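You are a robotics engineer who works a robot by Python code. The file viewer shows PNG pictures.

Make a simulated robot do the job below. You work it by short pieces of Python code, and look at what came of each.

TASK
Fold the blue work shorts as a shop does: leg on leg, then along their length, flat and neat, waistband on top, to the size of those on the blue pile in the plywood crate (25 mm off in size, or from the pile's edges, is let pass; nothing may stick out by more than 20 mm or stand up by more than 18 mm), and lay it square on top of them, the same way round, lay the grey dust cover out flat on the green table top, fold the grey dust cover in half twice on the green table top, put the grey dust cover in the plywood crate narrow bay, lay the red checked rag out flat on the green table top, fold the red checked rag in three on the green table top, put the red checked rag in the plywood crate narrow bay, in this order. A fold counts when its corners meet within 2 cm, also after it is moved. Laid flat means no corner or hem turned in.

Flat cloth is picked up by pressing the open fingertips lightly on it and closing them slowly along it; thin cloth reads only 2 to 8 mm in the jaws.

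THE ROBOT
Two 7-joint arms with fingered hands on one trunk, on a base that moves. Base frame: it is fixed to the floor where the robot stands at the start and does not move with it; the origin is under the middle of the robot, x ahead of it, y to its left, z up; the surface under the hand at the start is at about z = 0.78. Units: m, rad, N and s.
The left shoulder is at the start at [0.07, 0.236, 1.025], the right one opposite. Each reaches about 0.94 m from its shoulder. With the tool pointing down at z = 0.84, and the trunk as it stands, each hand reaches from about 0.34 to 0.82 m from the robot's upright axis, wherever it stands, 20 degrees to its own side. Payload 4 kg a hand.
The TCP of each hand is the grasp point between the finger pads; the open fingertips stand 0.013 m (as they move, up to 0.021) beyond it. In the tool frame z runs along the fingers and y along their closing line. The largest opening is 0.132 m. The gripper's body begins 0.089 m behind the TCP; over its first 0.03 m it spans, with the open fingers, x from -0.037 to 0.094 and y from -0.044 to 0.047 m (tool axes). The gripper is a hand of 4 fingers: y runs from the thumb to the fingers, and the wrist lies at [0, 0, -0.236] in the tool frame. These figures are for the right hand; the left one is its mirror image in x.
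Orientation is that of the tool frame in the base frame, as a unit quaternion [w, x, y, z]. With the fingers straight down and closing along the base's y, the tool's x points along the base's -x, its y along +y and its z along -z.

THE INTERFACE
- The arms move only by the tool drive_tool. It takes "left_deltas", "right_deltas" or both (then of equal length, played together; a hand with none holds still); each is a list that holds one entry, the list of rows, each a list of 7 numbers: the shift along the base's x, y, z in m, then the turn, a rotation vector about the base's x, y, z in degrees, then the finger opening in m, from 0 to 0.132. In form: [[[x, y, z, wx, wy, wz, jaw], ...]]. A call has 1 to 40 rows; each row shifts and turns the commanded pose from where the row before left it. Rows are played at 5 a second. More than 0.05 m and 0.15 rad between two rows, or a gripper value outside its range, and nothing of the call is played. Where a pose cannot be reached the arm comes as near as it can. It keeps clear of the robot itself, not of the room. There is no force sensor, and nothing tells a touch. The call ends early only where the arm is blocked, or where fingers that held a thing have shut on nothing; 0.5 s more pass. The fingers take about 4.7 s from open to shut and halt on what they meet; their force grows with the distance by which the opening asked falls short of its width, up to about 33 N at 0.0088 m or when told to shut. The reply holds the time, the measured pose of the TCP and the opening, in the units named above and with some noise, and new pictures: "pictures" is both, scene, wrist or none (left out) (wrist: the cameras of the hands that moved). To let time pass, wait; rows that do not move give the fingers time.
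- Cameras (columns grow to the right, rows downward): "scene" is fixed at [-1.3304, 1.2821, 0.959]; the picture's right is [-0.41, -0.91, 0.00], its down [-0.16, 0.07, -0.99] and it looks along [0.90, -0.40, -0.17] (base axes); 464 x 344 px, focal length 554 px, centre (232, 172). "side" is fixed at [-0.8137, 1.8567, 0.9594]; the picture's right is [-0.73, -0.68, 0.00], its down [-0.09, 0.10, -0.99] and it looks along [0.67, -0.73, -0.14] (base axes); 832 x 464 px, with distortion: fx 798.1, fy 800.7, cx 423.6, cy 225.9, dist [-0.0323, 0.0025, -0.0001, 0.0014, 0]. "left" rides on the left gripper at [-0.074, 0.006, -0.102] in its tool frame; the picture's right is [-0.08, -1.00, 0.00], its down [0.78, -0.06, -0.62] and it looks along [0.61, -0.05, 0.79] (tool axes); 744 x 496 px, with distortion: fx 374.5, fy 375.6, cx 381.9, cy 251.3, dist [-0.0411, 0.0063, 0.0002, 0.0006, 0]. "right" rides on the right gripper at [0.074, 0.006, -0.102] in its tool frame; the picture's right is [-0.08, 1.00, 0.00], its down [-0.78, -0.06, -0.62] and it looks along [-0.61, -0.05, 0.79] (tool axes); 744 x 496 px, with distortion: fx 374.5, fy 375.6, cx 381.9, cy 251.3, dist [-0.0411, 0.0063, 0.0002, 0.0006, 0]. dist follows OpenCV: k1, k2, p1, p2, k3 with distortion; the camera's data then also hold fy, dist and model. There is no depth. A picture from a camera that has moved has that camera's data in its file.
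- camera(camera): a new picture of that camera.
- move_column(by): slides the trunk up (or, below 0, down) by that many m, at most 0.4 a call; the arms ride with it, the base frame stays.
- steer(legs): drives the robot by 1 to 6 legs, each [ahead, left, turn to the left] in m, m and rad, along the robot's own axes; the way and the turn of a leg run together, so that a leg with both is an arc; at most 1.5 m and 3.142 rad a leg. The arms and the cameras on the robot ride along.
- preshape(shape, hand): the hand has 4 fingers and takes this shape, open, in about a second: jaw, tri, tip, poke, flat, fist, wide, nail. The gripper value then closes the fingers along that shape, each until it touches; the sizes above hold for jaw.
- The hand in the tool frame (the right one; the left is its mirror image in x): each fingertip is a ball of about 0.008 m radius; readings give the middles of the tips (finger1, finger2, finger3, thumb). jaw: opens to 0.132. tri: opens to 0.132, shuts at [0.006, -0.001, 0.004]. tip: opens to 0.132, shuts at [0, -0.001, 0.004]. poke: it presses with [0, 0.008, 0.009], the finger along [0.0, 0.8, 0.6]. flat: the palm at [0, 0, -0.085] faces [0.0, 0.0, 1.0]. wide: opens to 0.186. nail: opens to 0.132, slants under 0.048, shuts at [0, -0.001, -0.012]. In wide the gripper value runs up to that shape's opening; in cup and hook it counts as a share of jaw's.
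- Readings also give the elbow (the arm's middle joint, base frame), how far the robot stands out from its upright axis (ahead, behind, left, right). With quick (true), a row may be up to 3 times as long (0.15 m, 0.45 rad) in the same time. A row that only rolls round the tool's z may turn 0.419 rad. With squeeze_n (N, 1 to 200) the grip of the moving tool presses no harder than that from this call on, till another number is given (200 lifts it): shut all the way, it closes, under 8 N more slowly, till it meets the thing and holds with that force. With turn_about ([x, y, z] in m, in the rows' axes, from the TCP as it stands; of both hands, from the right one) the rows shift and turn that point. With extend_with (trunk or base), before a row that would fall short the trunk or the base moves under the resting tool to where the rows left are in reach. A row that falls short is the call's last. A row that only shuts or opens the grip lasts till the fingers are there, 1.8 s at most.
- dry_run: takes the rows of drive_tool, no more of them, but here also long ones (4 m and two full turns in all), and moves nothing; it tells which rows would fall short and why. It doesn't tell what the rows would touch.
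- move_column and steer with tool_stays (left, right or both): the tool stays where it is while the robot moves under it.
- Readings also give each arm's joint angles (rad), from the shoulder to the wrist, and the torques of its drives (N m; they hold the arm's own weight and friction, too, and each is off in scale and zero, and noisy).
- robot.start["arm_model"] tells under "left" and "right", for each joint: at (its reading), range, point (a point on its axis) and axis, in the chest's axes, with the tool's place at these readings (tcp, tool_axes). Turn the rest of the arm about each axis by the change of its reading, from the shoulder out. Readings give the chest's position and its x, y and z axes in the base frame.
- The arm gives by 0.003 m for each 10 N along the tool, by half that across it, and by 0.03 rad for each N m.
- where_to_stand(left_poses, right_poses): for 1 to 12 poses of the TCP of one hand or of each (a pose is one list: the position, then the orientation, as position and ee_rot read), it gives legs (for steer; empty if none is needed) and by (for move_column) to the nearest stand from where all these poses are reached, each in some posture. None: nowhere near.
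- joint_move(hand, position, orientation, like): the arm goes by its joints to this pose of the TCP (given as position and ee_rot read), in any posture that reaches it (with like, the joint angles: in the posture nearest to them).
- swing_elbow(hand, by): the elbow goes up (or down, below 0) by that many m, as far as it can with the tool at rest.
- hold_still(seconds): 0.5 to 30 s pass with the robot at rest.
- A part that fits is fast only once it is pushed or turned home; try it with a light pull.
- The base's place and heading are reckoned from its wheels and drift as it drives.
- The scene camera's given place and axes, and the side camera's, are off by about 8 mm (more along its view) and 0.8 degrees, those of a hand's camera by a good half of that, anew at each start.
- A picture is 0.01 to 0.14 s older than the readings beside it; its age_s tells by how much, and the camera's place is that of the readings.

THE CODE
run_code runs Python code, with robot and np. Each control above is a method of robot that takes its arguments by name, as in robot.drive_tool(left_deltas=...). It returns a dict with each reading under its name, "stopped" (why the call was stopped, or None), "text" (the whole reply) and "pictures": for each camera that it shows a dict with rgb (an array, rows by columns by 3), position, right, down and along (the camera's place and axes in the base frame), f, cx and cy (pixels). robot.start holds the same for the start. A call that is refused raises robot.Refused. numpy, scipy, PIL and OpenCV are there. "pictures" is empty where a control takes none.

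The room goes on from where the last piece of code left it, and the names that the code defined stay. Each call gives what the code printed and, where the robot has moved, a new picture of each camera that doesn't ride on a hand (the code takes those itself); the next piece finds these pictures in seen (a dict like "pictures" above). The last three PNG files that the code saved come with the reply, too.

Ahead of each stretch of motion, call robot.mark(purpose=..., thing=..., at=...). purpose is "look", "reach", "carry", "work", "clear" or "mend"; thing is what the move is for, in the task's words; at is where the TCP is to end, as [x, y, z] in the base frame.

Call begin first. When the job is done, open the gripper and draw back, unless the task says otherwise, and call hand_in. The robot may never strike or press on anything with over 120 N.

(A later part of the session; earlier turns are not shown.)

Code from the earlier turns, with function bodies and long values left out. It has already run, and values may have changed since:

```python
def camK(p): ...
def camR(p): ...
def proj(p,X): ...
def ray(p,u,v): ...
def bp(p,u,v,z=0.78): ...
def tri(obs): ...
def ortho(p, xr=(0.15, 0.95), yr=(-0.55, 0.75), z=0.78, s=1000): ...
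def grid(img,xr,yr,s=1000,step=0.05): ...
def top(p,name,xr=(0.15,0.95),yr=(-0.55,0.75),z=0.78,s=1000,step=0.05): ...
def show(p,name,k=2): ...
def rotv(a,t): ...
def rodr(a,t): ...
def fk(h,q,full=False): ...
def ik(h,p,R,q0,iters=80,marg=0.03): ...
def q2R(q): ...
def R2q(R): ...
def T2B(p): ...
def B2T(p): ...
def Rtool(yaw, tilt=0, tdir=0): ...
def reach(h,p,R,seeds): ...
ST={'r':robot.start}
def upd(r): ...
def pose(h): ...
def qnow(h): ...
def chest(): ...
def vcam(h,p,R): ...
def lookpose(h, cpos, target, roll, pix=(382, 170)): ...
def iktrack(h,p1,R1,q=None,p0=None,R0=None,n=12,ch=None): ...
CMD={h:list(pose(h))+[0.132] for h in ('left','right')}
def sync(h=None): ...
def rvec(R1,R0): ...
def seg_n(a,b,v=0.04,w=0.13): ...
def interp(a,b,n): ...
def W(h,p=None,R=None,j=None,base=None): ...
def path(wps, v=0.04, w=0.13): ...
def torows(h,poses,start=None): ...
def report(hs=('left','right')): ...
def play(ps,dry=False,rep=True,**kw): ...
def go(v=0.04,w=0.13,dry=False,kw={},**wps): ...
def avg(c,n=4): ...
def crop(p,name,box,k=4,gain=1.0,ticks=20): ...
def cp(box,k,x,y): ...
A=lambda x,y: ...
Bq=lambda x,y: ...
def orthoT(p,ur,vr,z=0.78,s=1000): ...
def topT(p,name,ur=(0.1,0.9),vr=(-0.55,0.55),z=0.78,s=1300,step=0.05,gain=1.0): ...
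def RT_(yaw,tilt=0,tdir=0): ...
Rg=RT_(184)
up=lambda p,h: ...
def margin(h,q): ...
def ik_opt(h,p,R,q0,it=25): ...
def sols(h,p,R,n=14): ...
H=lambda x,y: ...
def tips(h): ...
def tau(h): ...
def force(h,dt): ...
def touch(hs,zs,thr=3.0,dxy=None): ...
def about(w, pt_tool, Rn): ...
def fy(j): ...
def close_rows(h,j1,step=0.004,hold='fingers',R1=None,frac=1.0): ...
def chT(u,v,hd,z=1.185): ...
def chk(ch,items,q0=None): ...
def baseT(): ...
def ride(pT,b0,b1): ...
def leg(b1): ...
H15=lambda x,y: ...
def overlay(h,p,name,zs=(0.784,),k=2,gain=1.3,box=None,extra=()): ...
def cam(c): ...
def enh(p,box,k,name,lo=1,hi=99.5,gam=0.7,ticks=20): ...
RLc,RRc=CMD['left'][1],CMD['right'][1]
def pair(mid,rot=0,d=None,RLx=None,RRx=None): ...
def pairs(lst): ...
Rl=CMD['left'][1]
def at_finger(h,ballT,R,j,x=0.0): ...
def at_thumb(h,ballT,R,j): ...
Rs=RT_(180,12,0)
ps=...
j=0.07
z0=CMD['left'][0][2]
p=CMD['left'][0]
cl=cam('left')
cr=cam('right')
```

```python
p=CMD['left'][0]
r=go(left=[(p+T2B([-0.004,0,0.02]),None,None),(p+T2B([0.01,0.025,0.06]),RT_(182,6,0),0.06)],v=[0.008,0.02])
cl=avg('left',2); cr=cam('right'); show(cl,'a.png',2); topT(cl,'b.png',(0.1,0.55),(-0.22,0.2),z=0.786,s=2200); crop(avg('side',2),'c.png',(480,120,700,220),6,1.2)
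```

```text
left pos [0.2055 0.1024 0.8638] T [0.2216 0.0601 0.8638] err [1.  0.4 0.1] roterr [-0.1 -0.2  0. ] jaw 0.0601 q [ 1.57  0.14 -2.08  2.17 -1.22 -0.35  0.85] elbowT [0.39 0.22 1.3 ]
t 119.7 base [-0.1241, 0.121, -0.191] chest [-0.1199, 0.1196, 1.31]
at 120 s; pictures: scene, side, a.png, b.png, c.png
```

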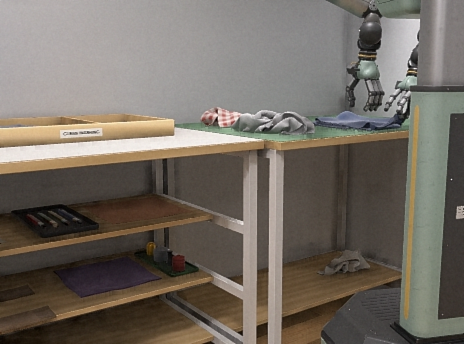

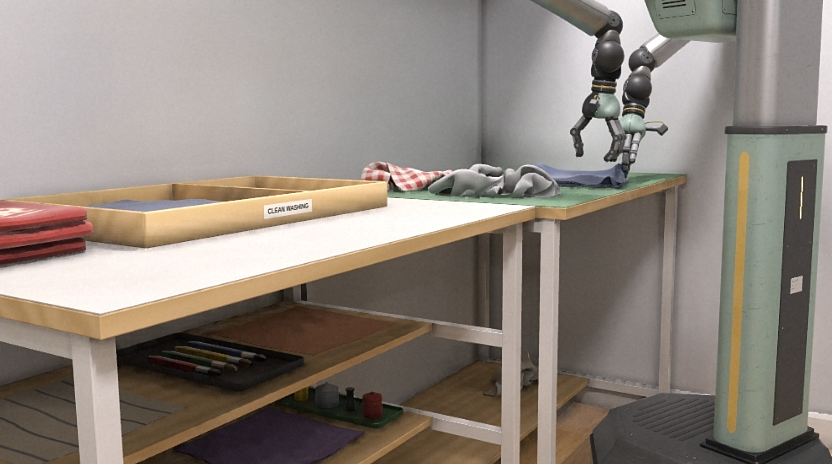

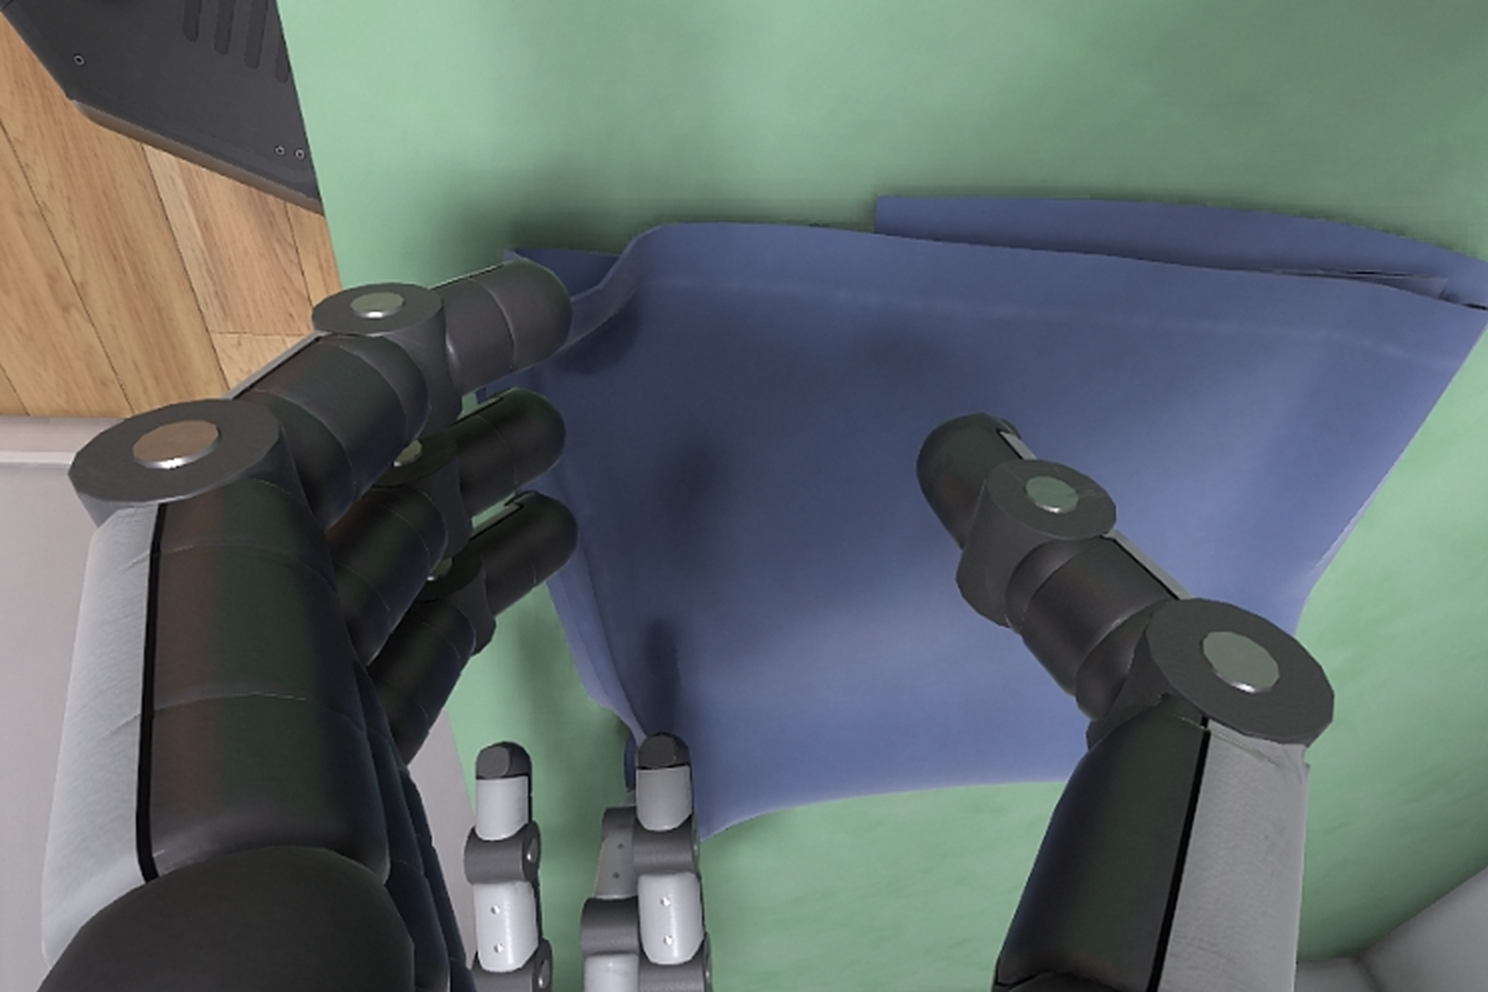

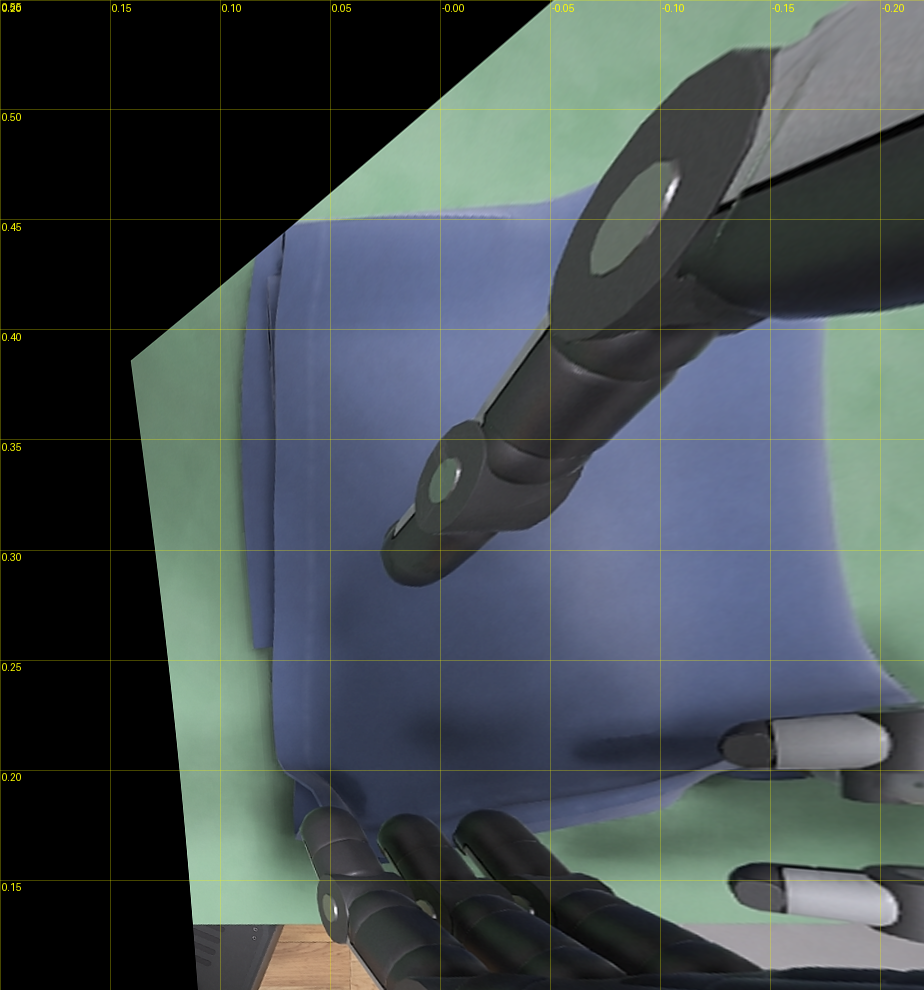

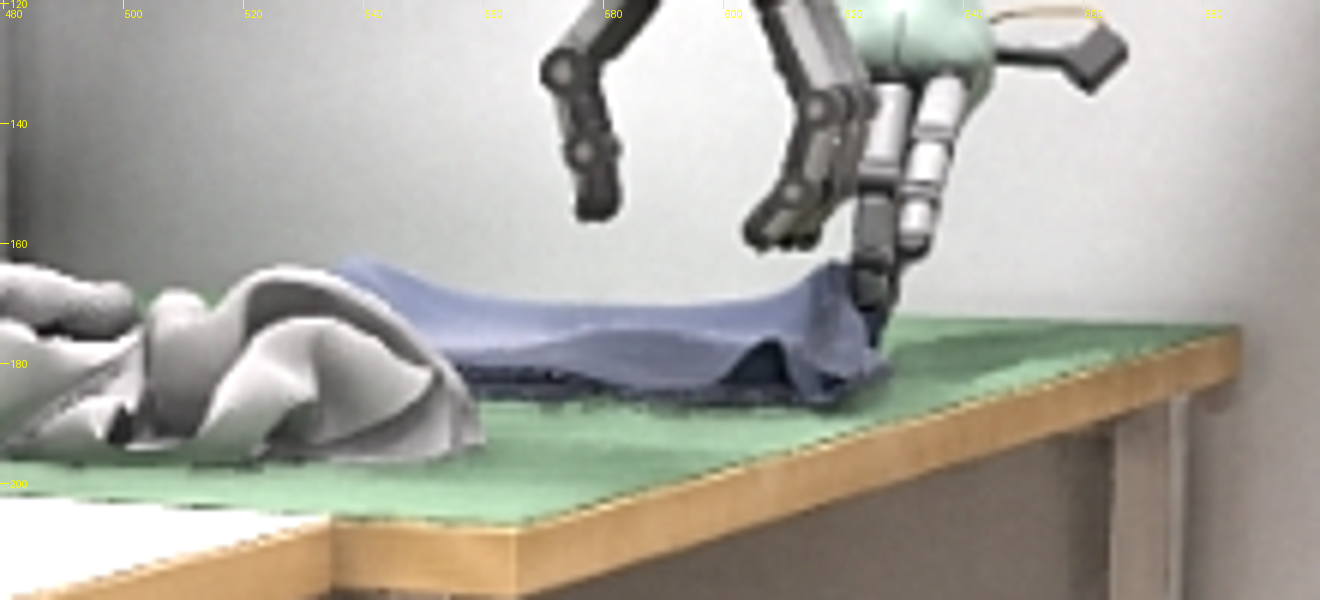

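```python
r=go(left=[(T2B([0.18,0.055,0.845]),Rg,0.06)],v=0.015)
cl=avg('left',4); enh(cl,(240,60,520,330),5,'a.png',gam=0.75); show(cl,'b.png',1.7); enh(avg('right',4),(330,40,744,300),3,'c.png')
```

```text
left pos [0.1661 0.0895 0.8447] T [0.1804 0.0552 0.8447] err [ 0.4  0.3 -0.3] roterr [0.  0.3 0.2] jaw 0.0598 q [ 1.5   0.13 -2.07  2.14 -1.17 -0.33  0.86] elbowT [0.38 0.22 1.27]
t 120.8 base [-0.1241, 0.121, -0.191] chest [-0.1199, 0.1192, 1.31]
at 121 s; pictures: scene, side, a.png, b.png, c.png
```

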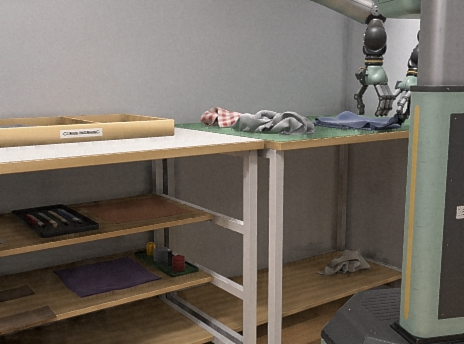

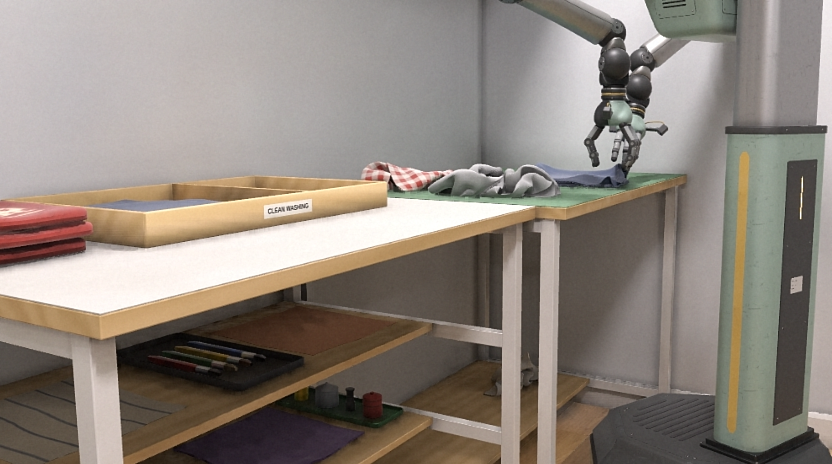

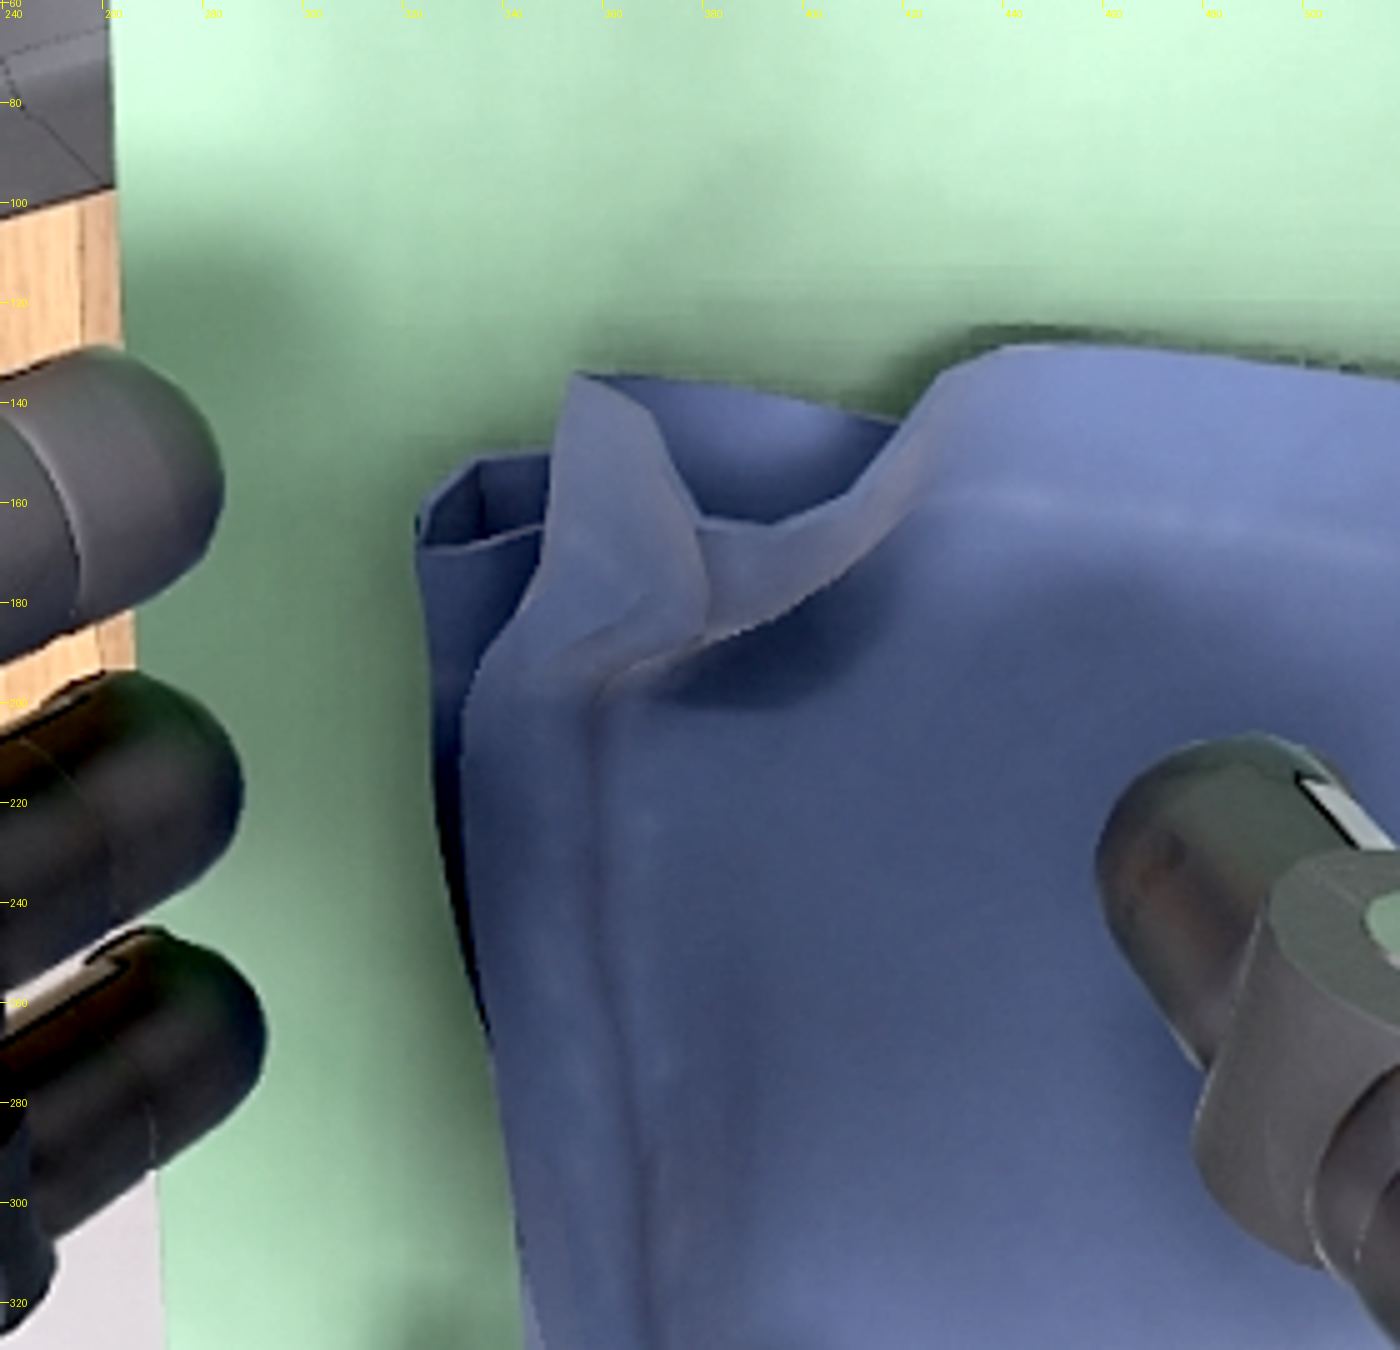

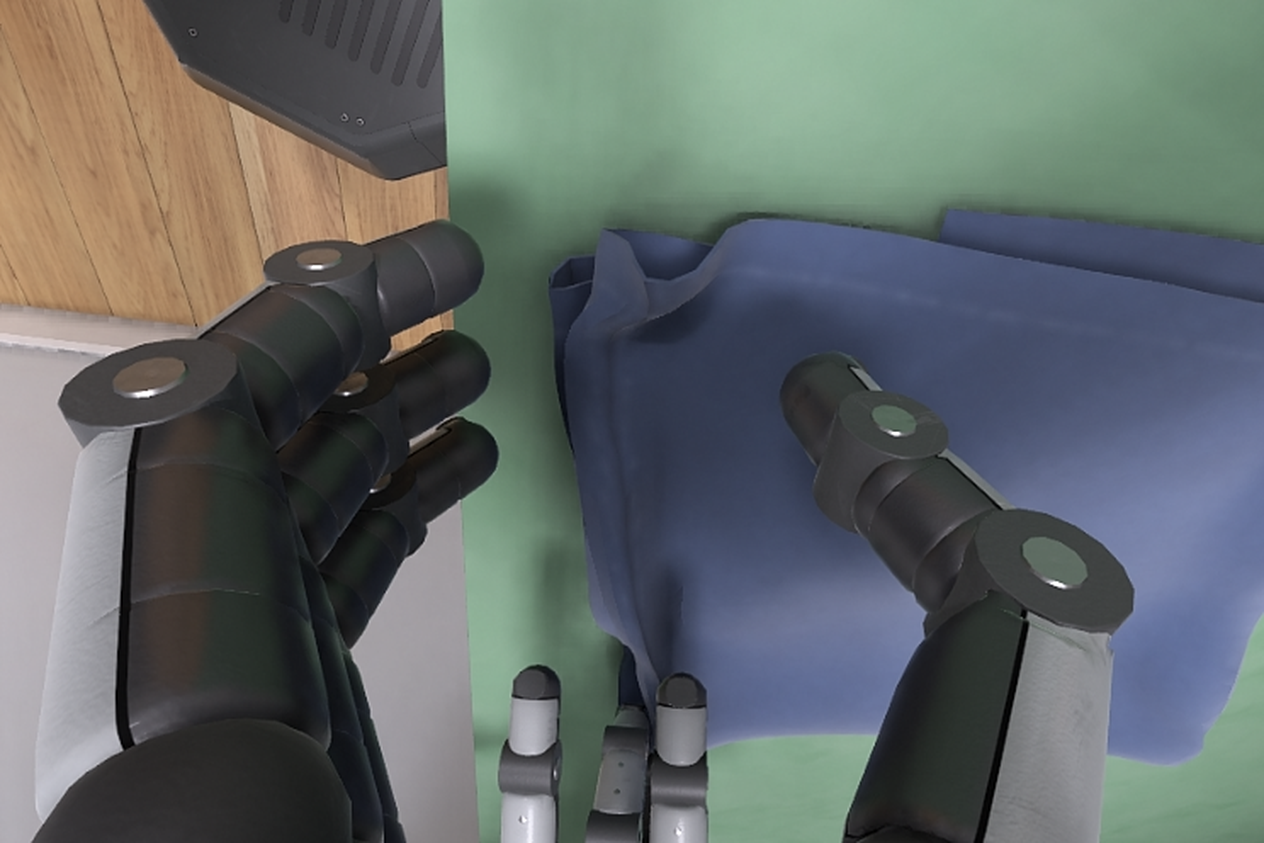

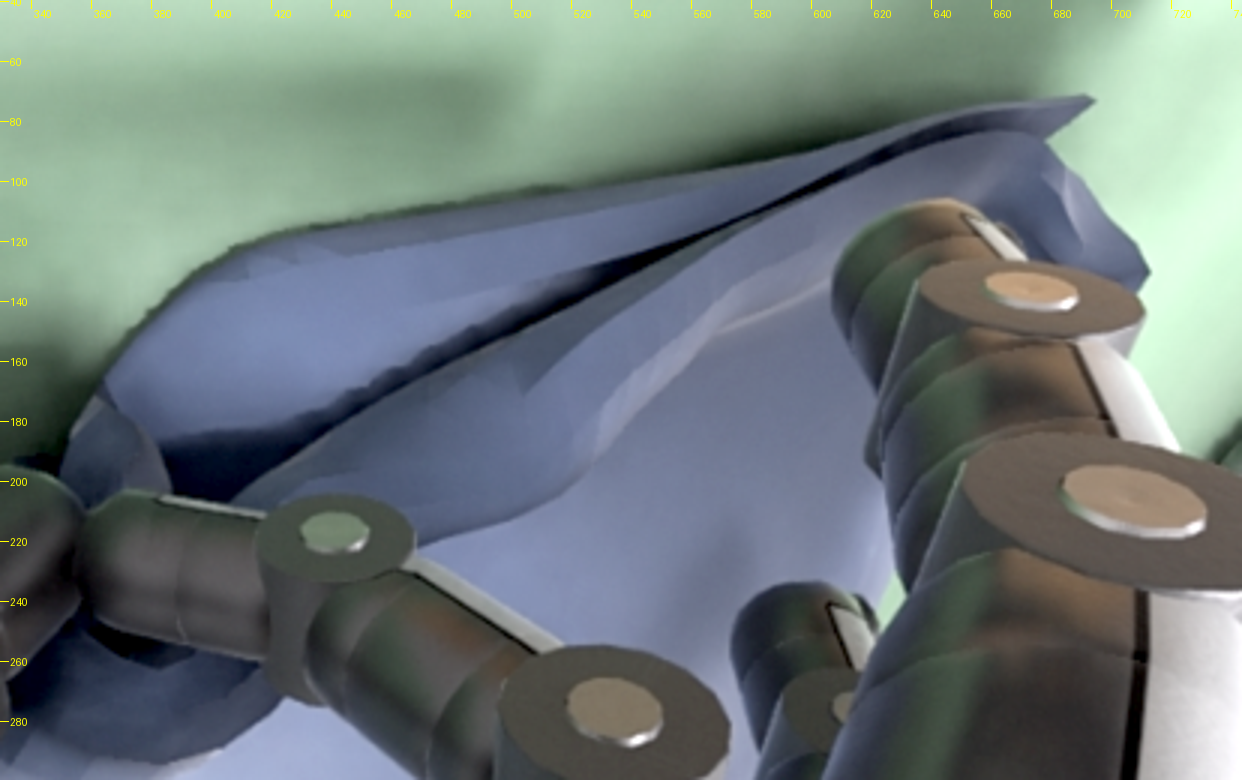

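```python
Cc=lambda x,y:cp((240,60),5,x,y)
for n,a,z in [('apex1',(700,520),0.805),('apex2',(775,525),0.805),('hinge',(575,375),0.785),('foot',(940,375),0.788),('seam',(600,710),0.795),('seam2',(600,950),0.795),('low',(418,530),0.79),('low2',(475,460),0.782)]:
    print(n,B2T(bp(cl,*Cc(*a),z)))
```

```text
apex1 [0.1795 0.0631 0.805 ]
apex2 [0.1856 0.0636 0.805 ]
hinge [0.1677 0.0658 0.785 ]
foot [0.199  0.0718 0.788 ]
seam [0.1737 0.0383 0.795 ]
seam2 [0.1769 0.0103 0.795 ]
low [0.1554 0.0514 0.79  ]
low2 [0.1594 0.0553 0.782 ]
at 121 s; pictures: none, as the robot has not moved
```

```python
r=upd(robot.preshape(shape='tip',hand='left')); CMD['left'][2]=0.132
Rp=RT_(180,2,180)
r=go(left=[(T2B([0.184,0.059,0.825]),Rp,0.028),(T2B([0.184,0.059,0.8045]),Rp,0.028)],v=[0.0012,0.007]) if False else None
ps={'left':interp(tuple(CMD['left']),W('left',T2B([0.184,0.059,0.828]),Rp,0.028),14)}
ps['left']+=interp(ps['left'][-1],W('left',T2B([0.184,0.059,0.8045]),Rp,0.028),4)
r=play(ps)
cl=avg('left',2); overlay('left',cl,'a.png',(0.79,),k=4,box=(220,100,540,330),gain=1.5)
```

```text
left pos [0.1689 0.0933 0.8045] T [0.1839 0.0584 0.8045] err [ 0.  -0.6  0. ] roterr [ 0.1  0.  -0. ] jaw 0.0281 q [ 1.43  0.15 -2.14  2.05 -1.07 -0.36  0.66] elbowT [0.38 0.23 1.25]
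t 125.7 base [-0.1241, 0.121, -0.191] chest [-0.1198, 0.1192, 1.311]
at 126 s; pictures: scene, side, a.png
```

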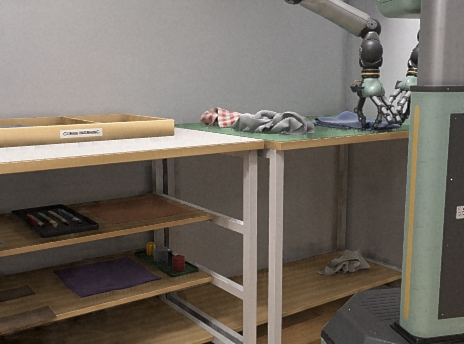

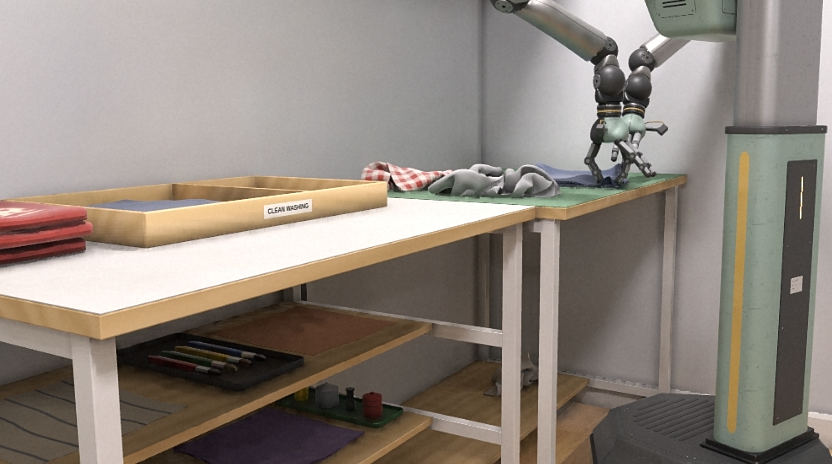

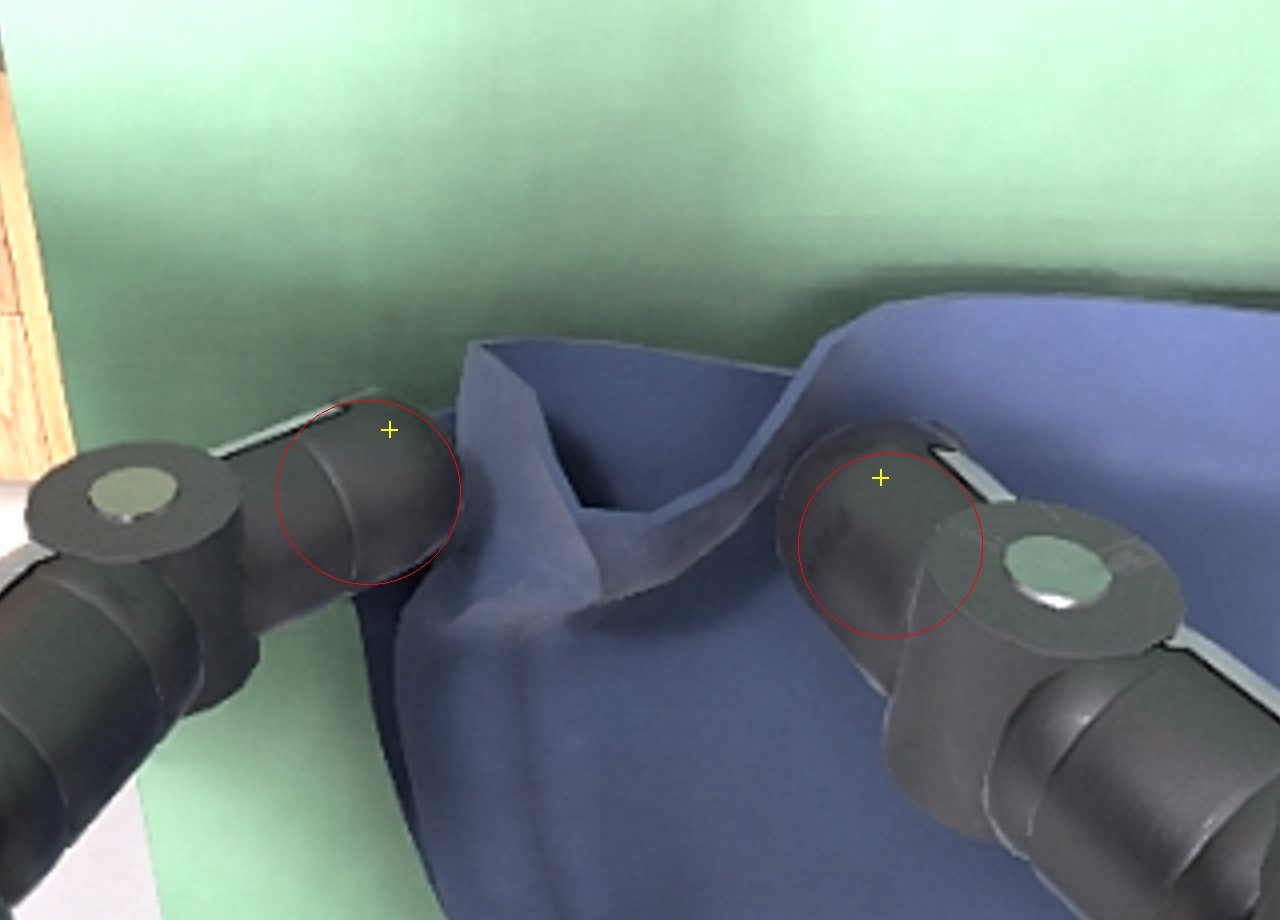

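```python
p=CMD['left'][0]
r=play({'left':[(p,Rp,j) for j in (0.022,0.016,0.010,0.004,0,0)]},squeeze_n=10)
print(ST['r']['left_fingertips'])
r=go(left=[(p+T2B([-0.012,-0.002,0.012]),None,0),(p+T2B([-0.032,-0.006,0.008]),None,0)],v=0.006)
cl=avg('left',2); enh(cl,(200,60,620,400),3,'a.png',gam=0.75); enh(avg('right',2),(330,20,744,300),3,'b.png'); crop(avg('side',2),'c.png',(480,120,700,220),6,1.2)
```

```text
left pos [0.169  0.0935 0.8047] T [0.184  0.0586 0.8047] err [ 0.1 -0.4  0.2] roterr [0.  0.1 0.1] jaw 0.0104 q [ 1.43  0.15 -2.14  2.05 -1.07 -0.36  0.66] elbowT [0.38 0.23 1.25]
t 128.0 base [-0.1241, 0.121, -0.191] chest [-0.1199, 0.1193, 1.3108]
[[-0.0227, 0.0805, 0.0018], [-0.0006, 0.0062, 0.0017], [0.0226, 0.0804, 0.0021], [0.0, -0.0115, 0.002]]
left pos [0.1391 0.0814 0.8123] T [0.1524 0.0526 0.8123] err [ 0.4 -0.4 -0.2] roterr [0.3 0.1 0.1] jaw 0.007 q [ 1.41  0.08 -2.12  2.08 -1.12 -0.38  0.77] elbowT [0.37 0.2  1.24]
t 129.8 base [-0.1241, 0.121, -0.191] chest [-0.12, 0.1189, 1.3108]
at 130 s; pictures: scene, side, a.png, b.png, c.png
```

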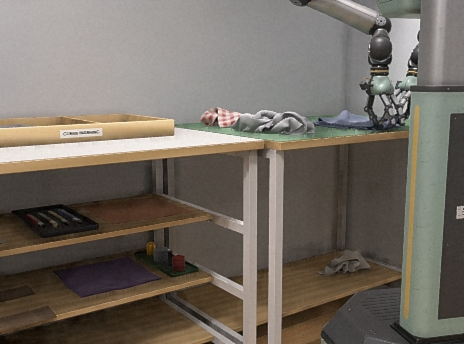

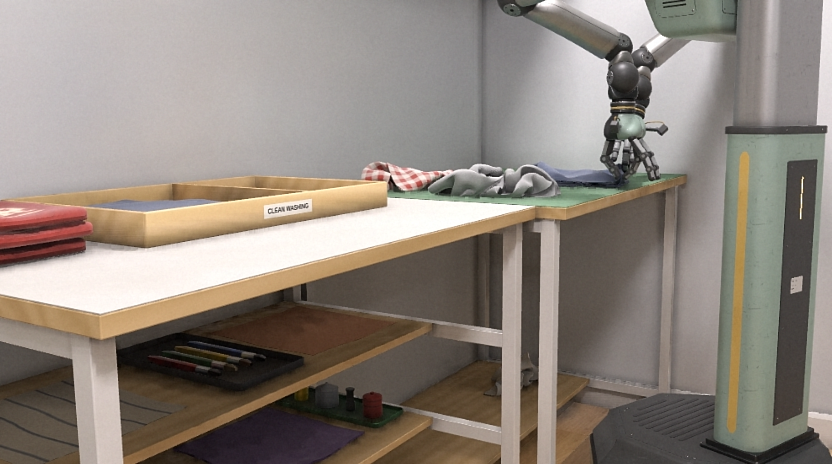

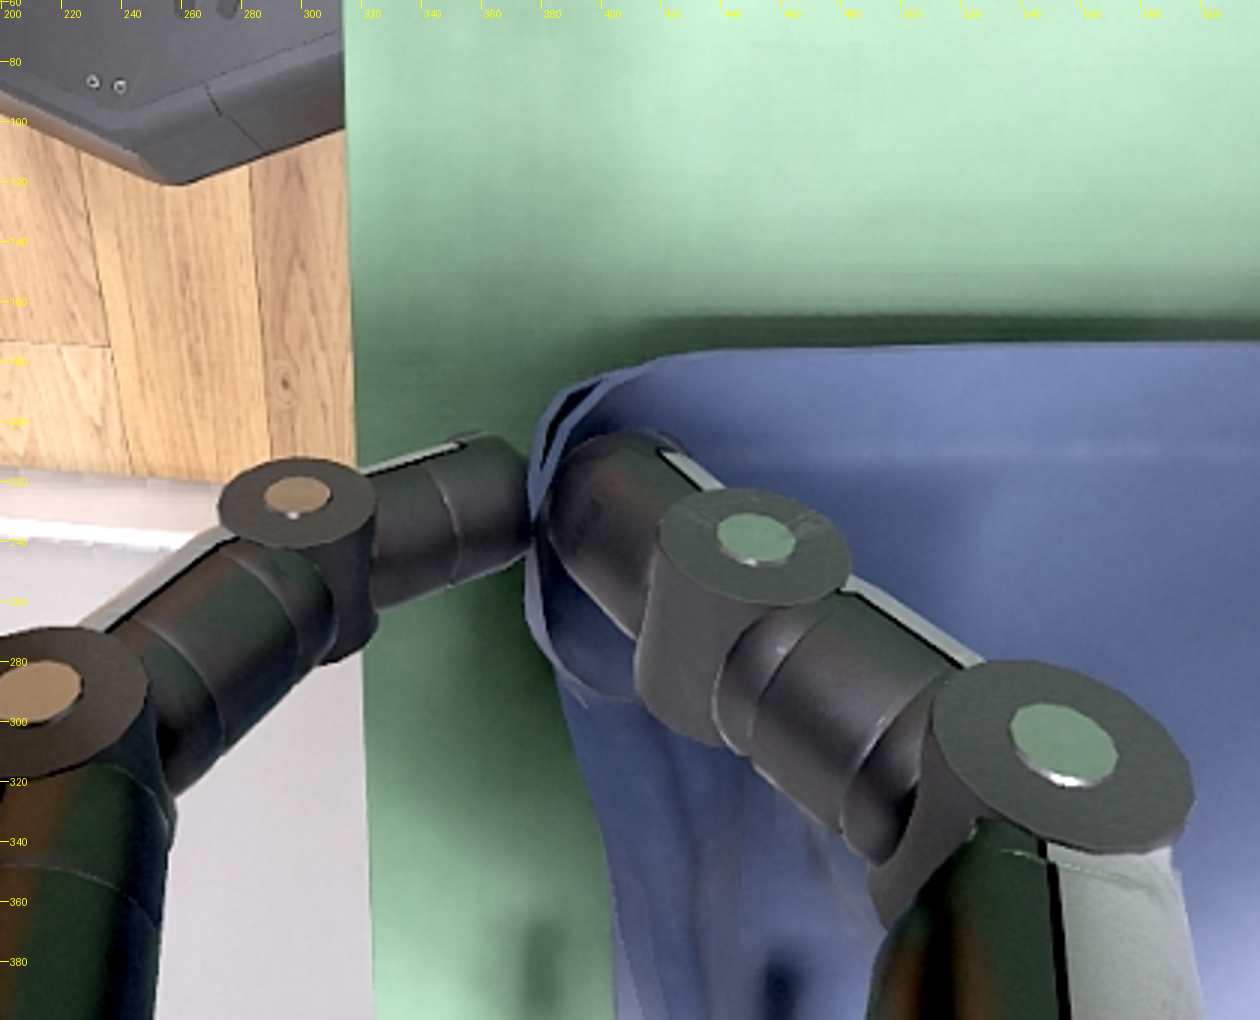

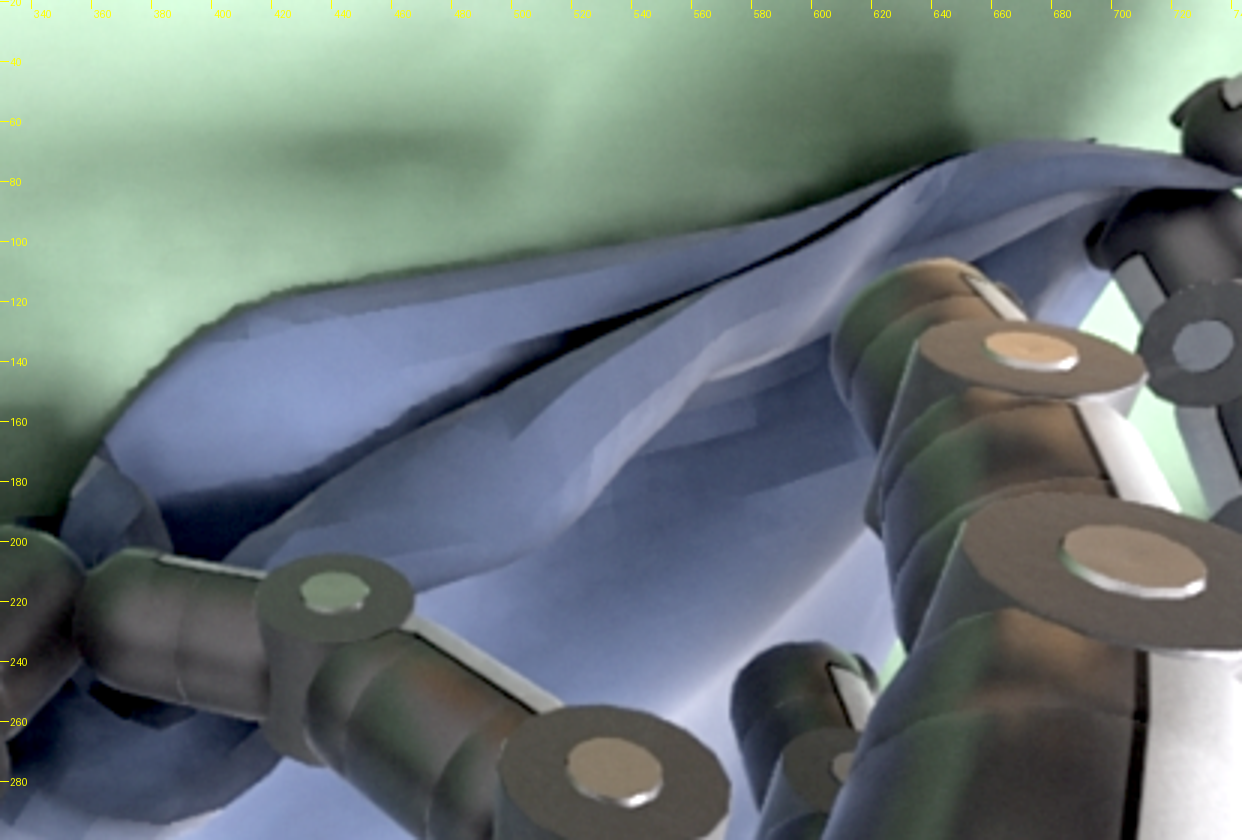

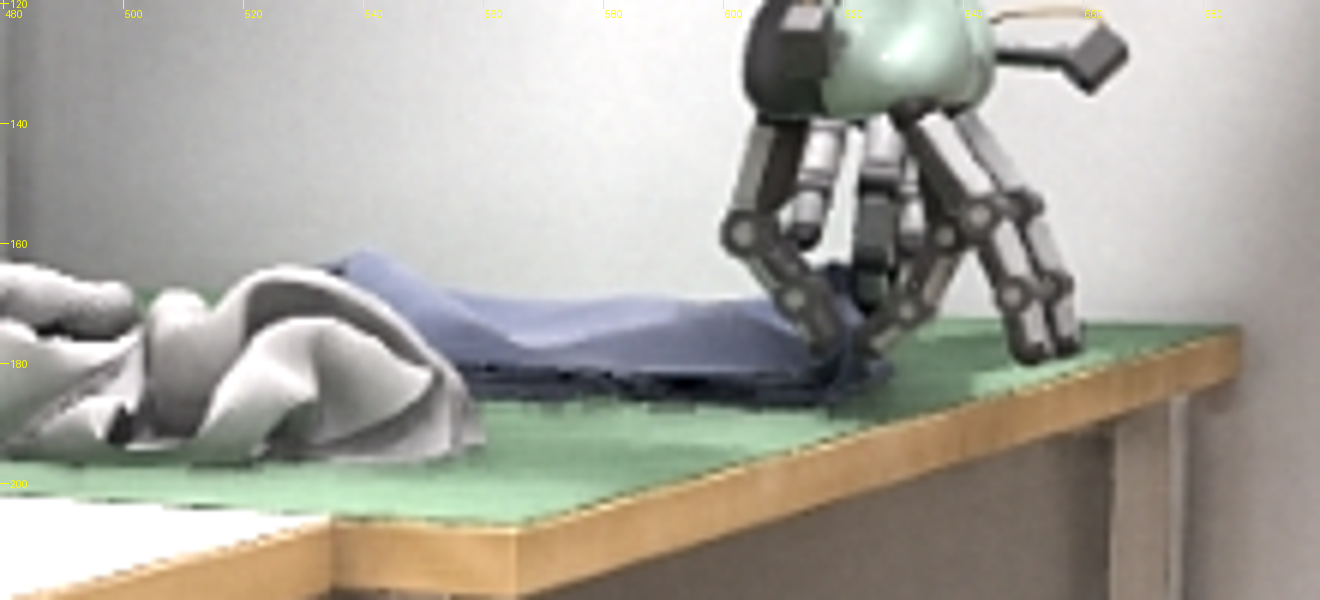

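```python
ps={'left':[W('left',T2B([0.156,0.053,0.806]),Rp,0),W('left',T2B([0.158,0.053,0.803]),Rp,0)]}
ps['left']+=[W('left',T2B([0.158-0.005*k,0.053,0.803]),Rp,0.009*k) for k in range(1,5)]
ps['left']+=[W('left',T2B([0.128,0.053,0.804]),Rp,0.036),W('left',T2B([0.118,0.053,0.807]),Rp,0.036),W('left',T2B([0.115,0.053,0.82]),Rp,0.036),W('left',T2B([0.125,0.055,0.84]),Rp,0.04)]
r=play(ps,rep=False)
r=go(left=[(T2B([0.21,0.07,0.92]),Rg,0.08)],v=0.02)
cl=avg('left',3); show(cl,'a.png',2); topT(cl,'b.png',(0.1,0.55),(-0.22,0.2),z=0.788,s=2200); crop(avg('side',2),'c.png',(480,120,700,220),6,1.2)
```

```text
left pos [0.1925 0.1096 0.9198] T [0.2102 0.0698 0.9198] err [ 0.3 -0.2 -0.2] roterr [-0.   0.2  0.2] jaw 0.0742 q [ 1.65  0.26 -1.94  2.28 -1.25 -0.16  0.87] elbowT [0.4  0.26 1.33]
t 134.0 base [-0.1241, 0.121, -0.191] chest [-0.1197, 0.1198, 1.3106]
at 134 s; pictures: scene, side, a.png, b.png, c.png
```

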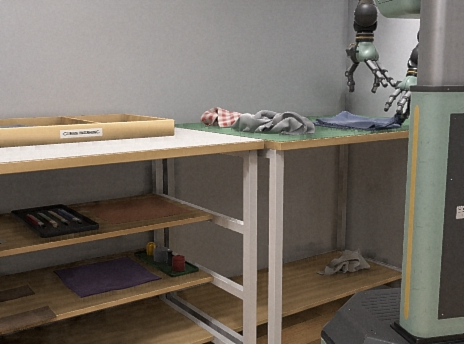

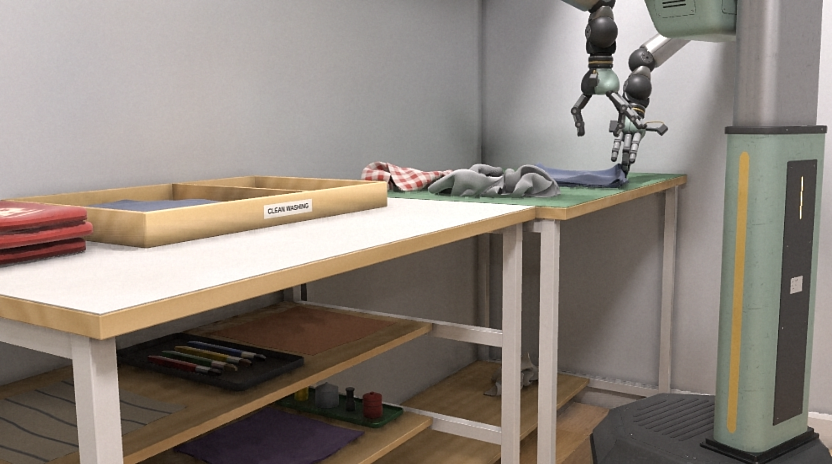

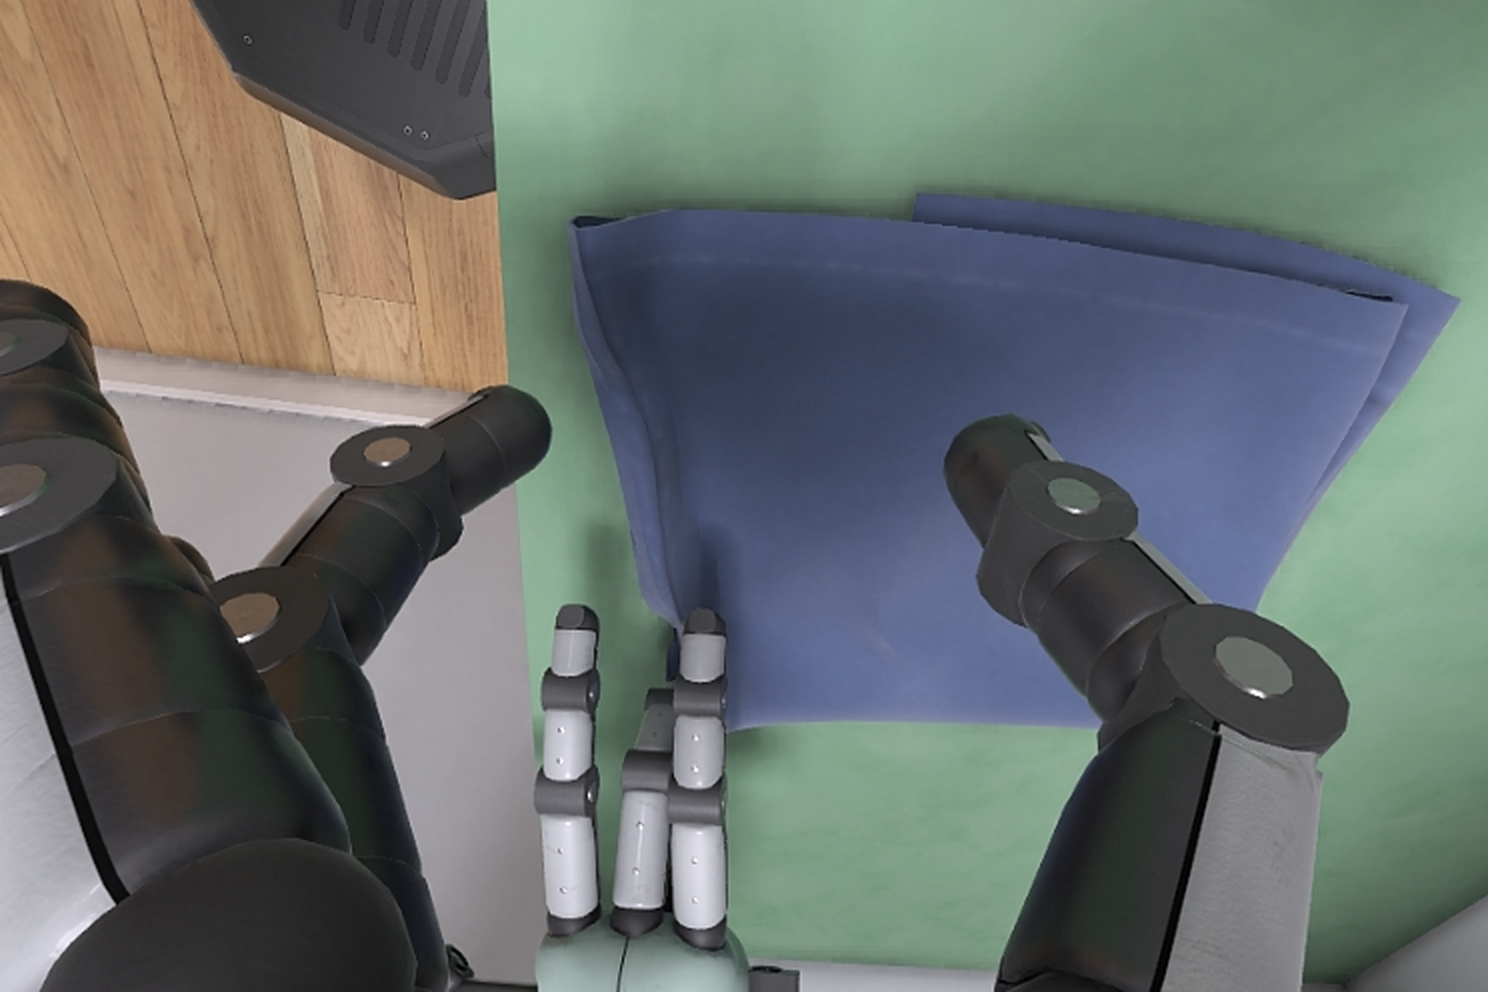

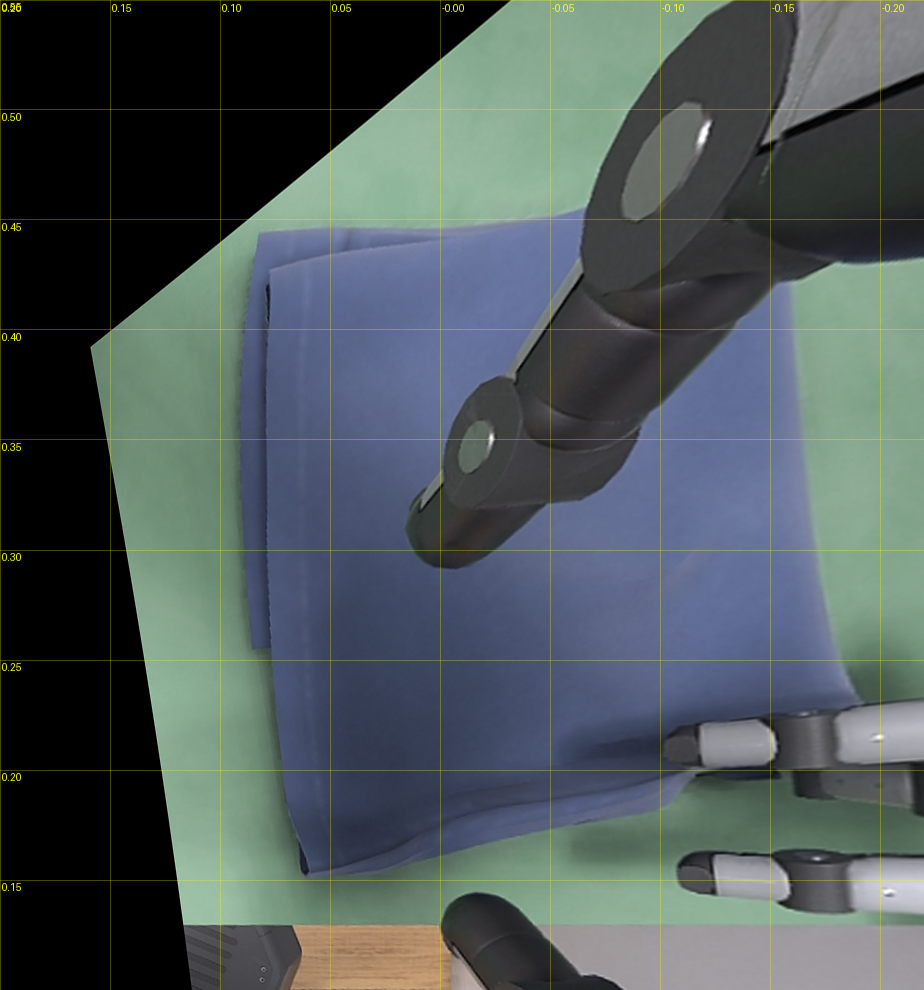

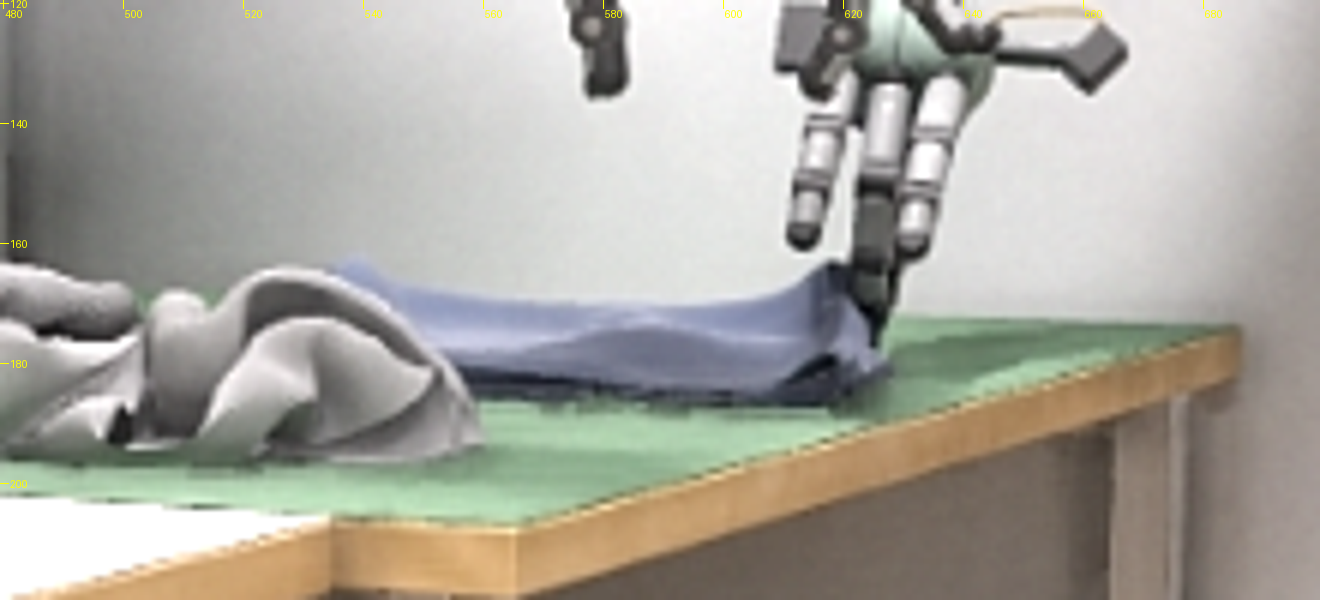

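```python
robot.mark(purpose='reach',thing='blue work shorts, crotch end of the fold',at=T2B([0.455,-0.125,0.80]).tolist())
ps=path(dict(left=[(T2B([0.40,-0.06,0.90]),RT_(120),0.06),(T2B([0.452,-0.12,0.85]),RLc,0.05)]),v=[0.03,0.02])
play(ps,dry=True)
r=play(ps,squeeze_n=200)
cl=avg('left',3); enh(cl,(150,40,650,400),3,'a.png',gam=0.7); topT(cl,'b.png',(0.3,0.55),(-0.22,0.05),z=0.80,s=3500,step=0.02,gain=1.5); enh(avg('right',3),(250,330,600,496),4,'c.png')
```

```text
every row is in reach
left fingertips at the last pose, as now bent (base frame): [[0.462, 0.075, 0.865], [0.455, 0.014, 0.845], [0.417, 0.063, 0.865], [0.479, -0.074, 0.844]]
left pos [ 0.4668 -0.0298  0.8493] T [ 0.4519 -0.1207  0.8493] err [ 0.  -0.7 -0.7] roterr [0.2 0.1 0.1] jaw 0.049 q [ 1.52 -0.25 -2.25  0.75 -1.08  0.43 -1.56] elbowT [0.32 0.11 1.27]
t 137.8 base [-0.1241, 0.121, -0.191] chest [-0.1192, 0.1184, 1.3116]
at 138 s; pictures: scene, side, a.png, b.png, c.png
```

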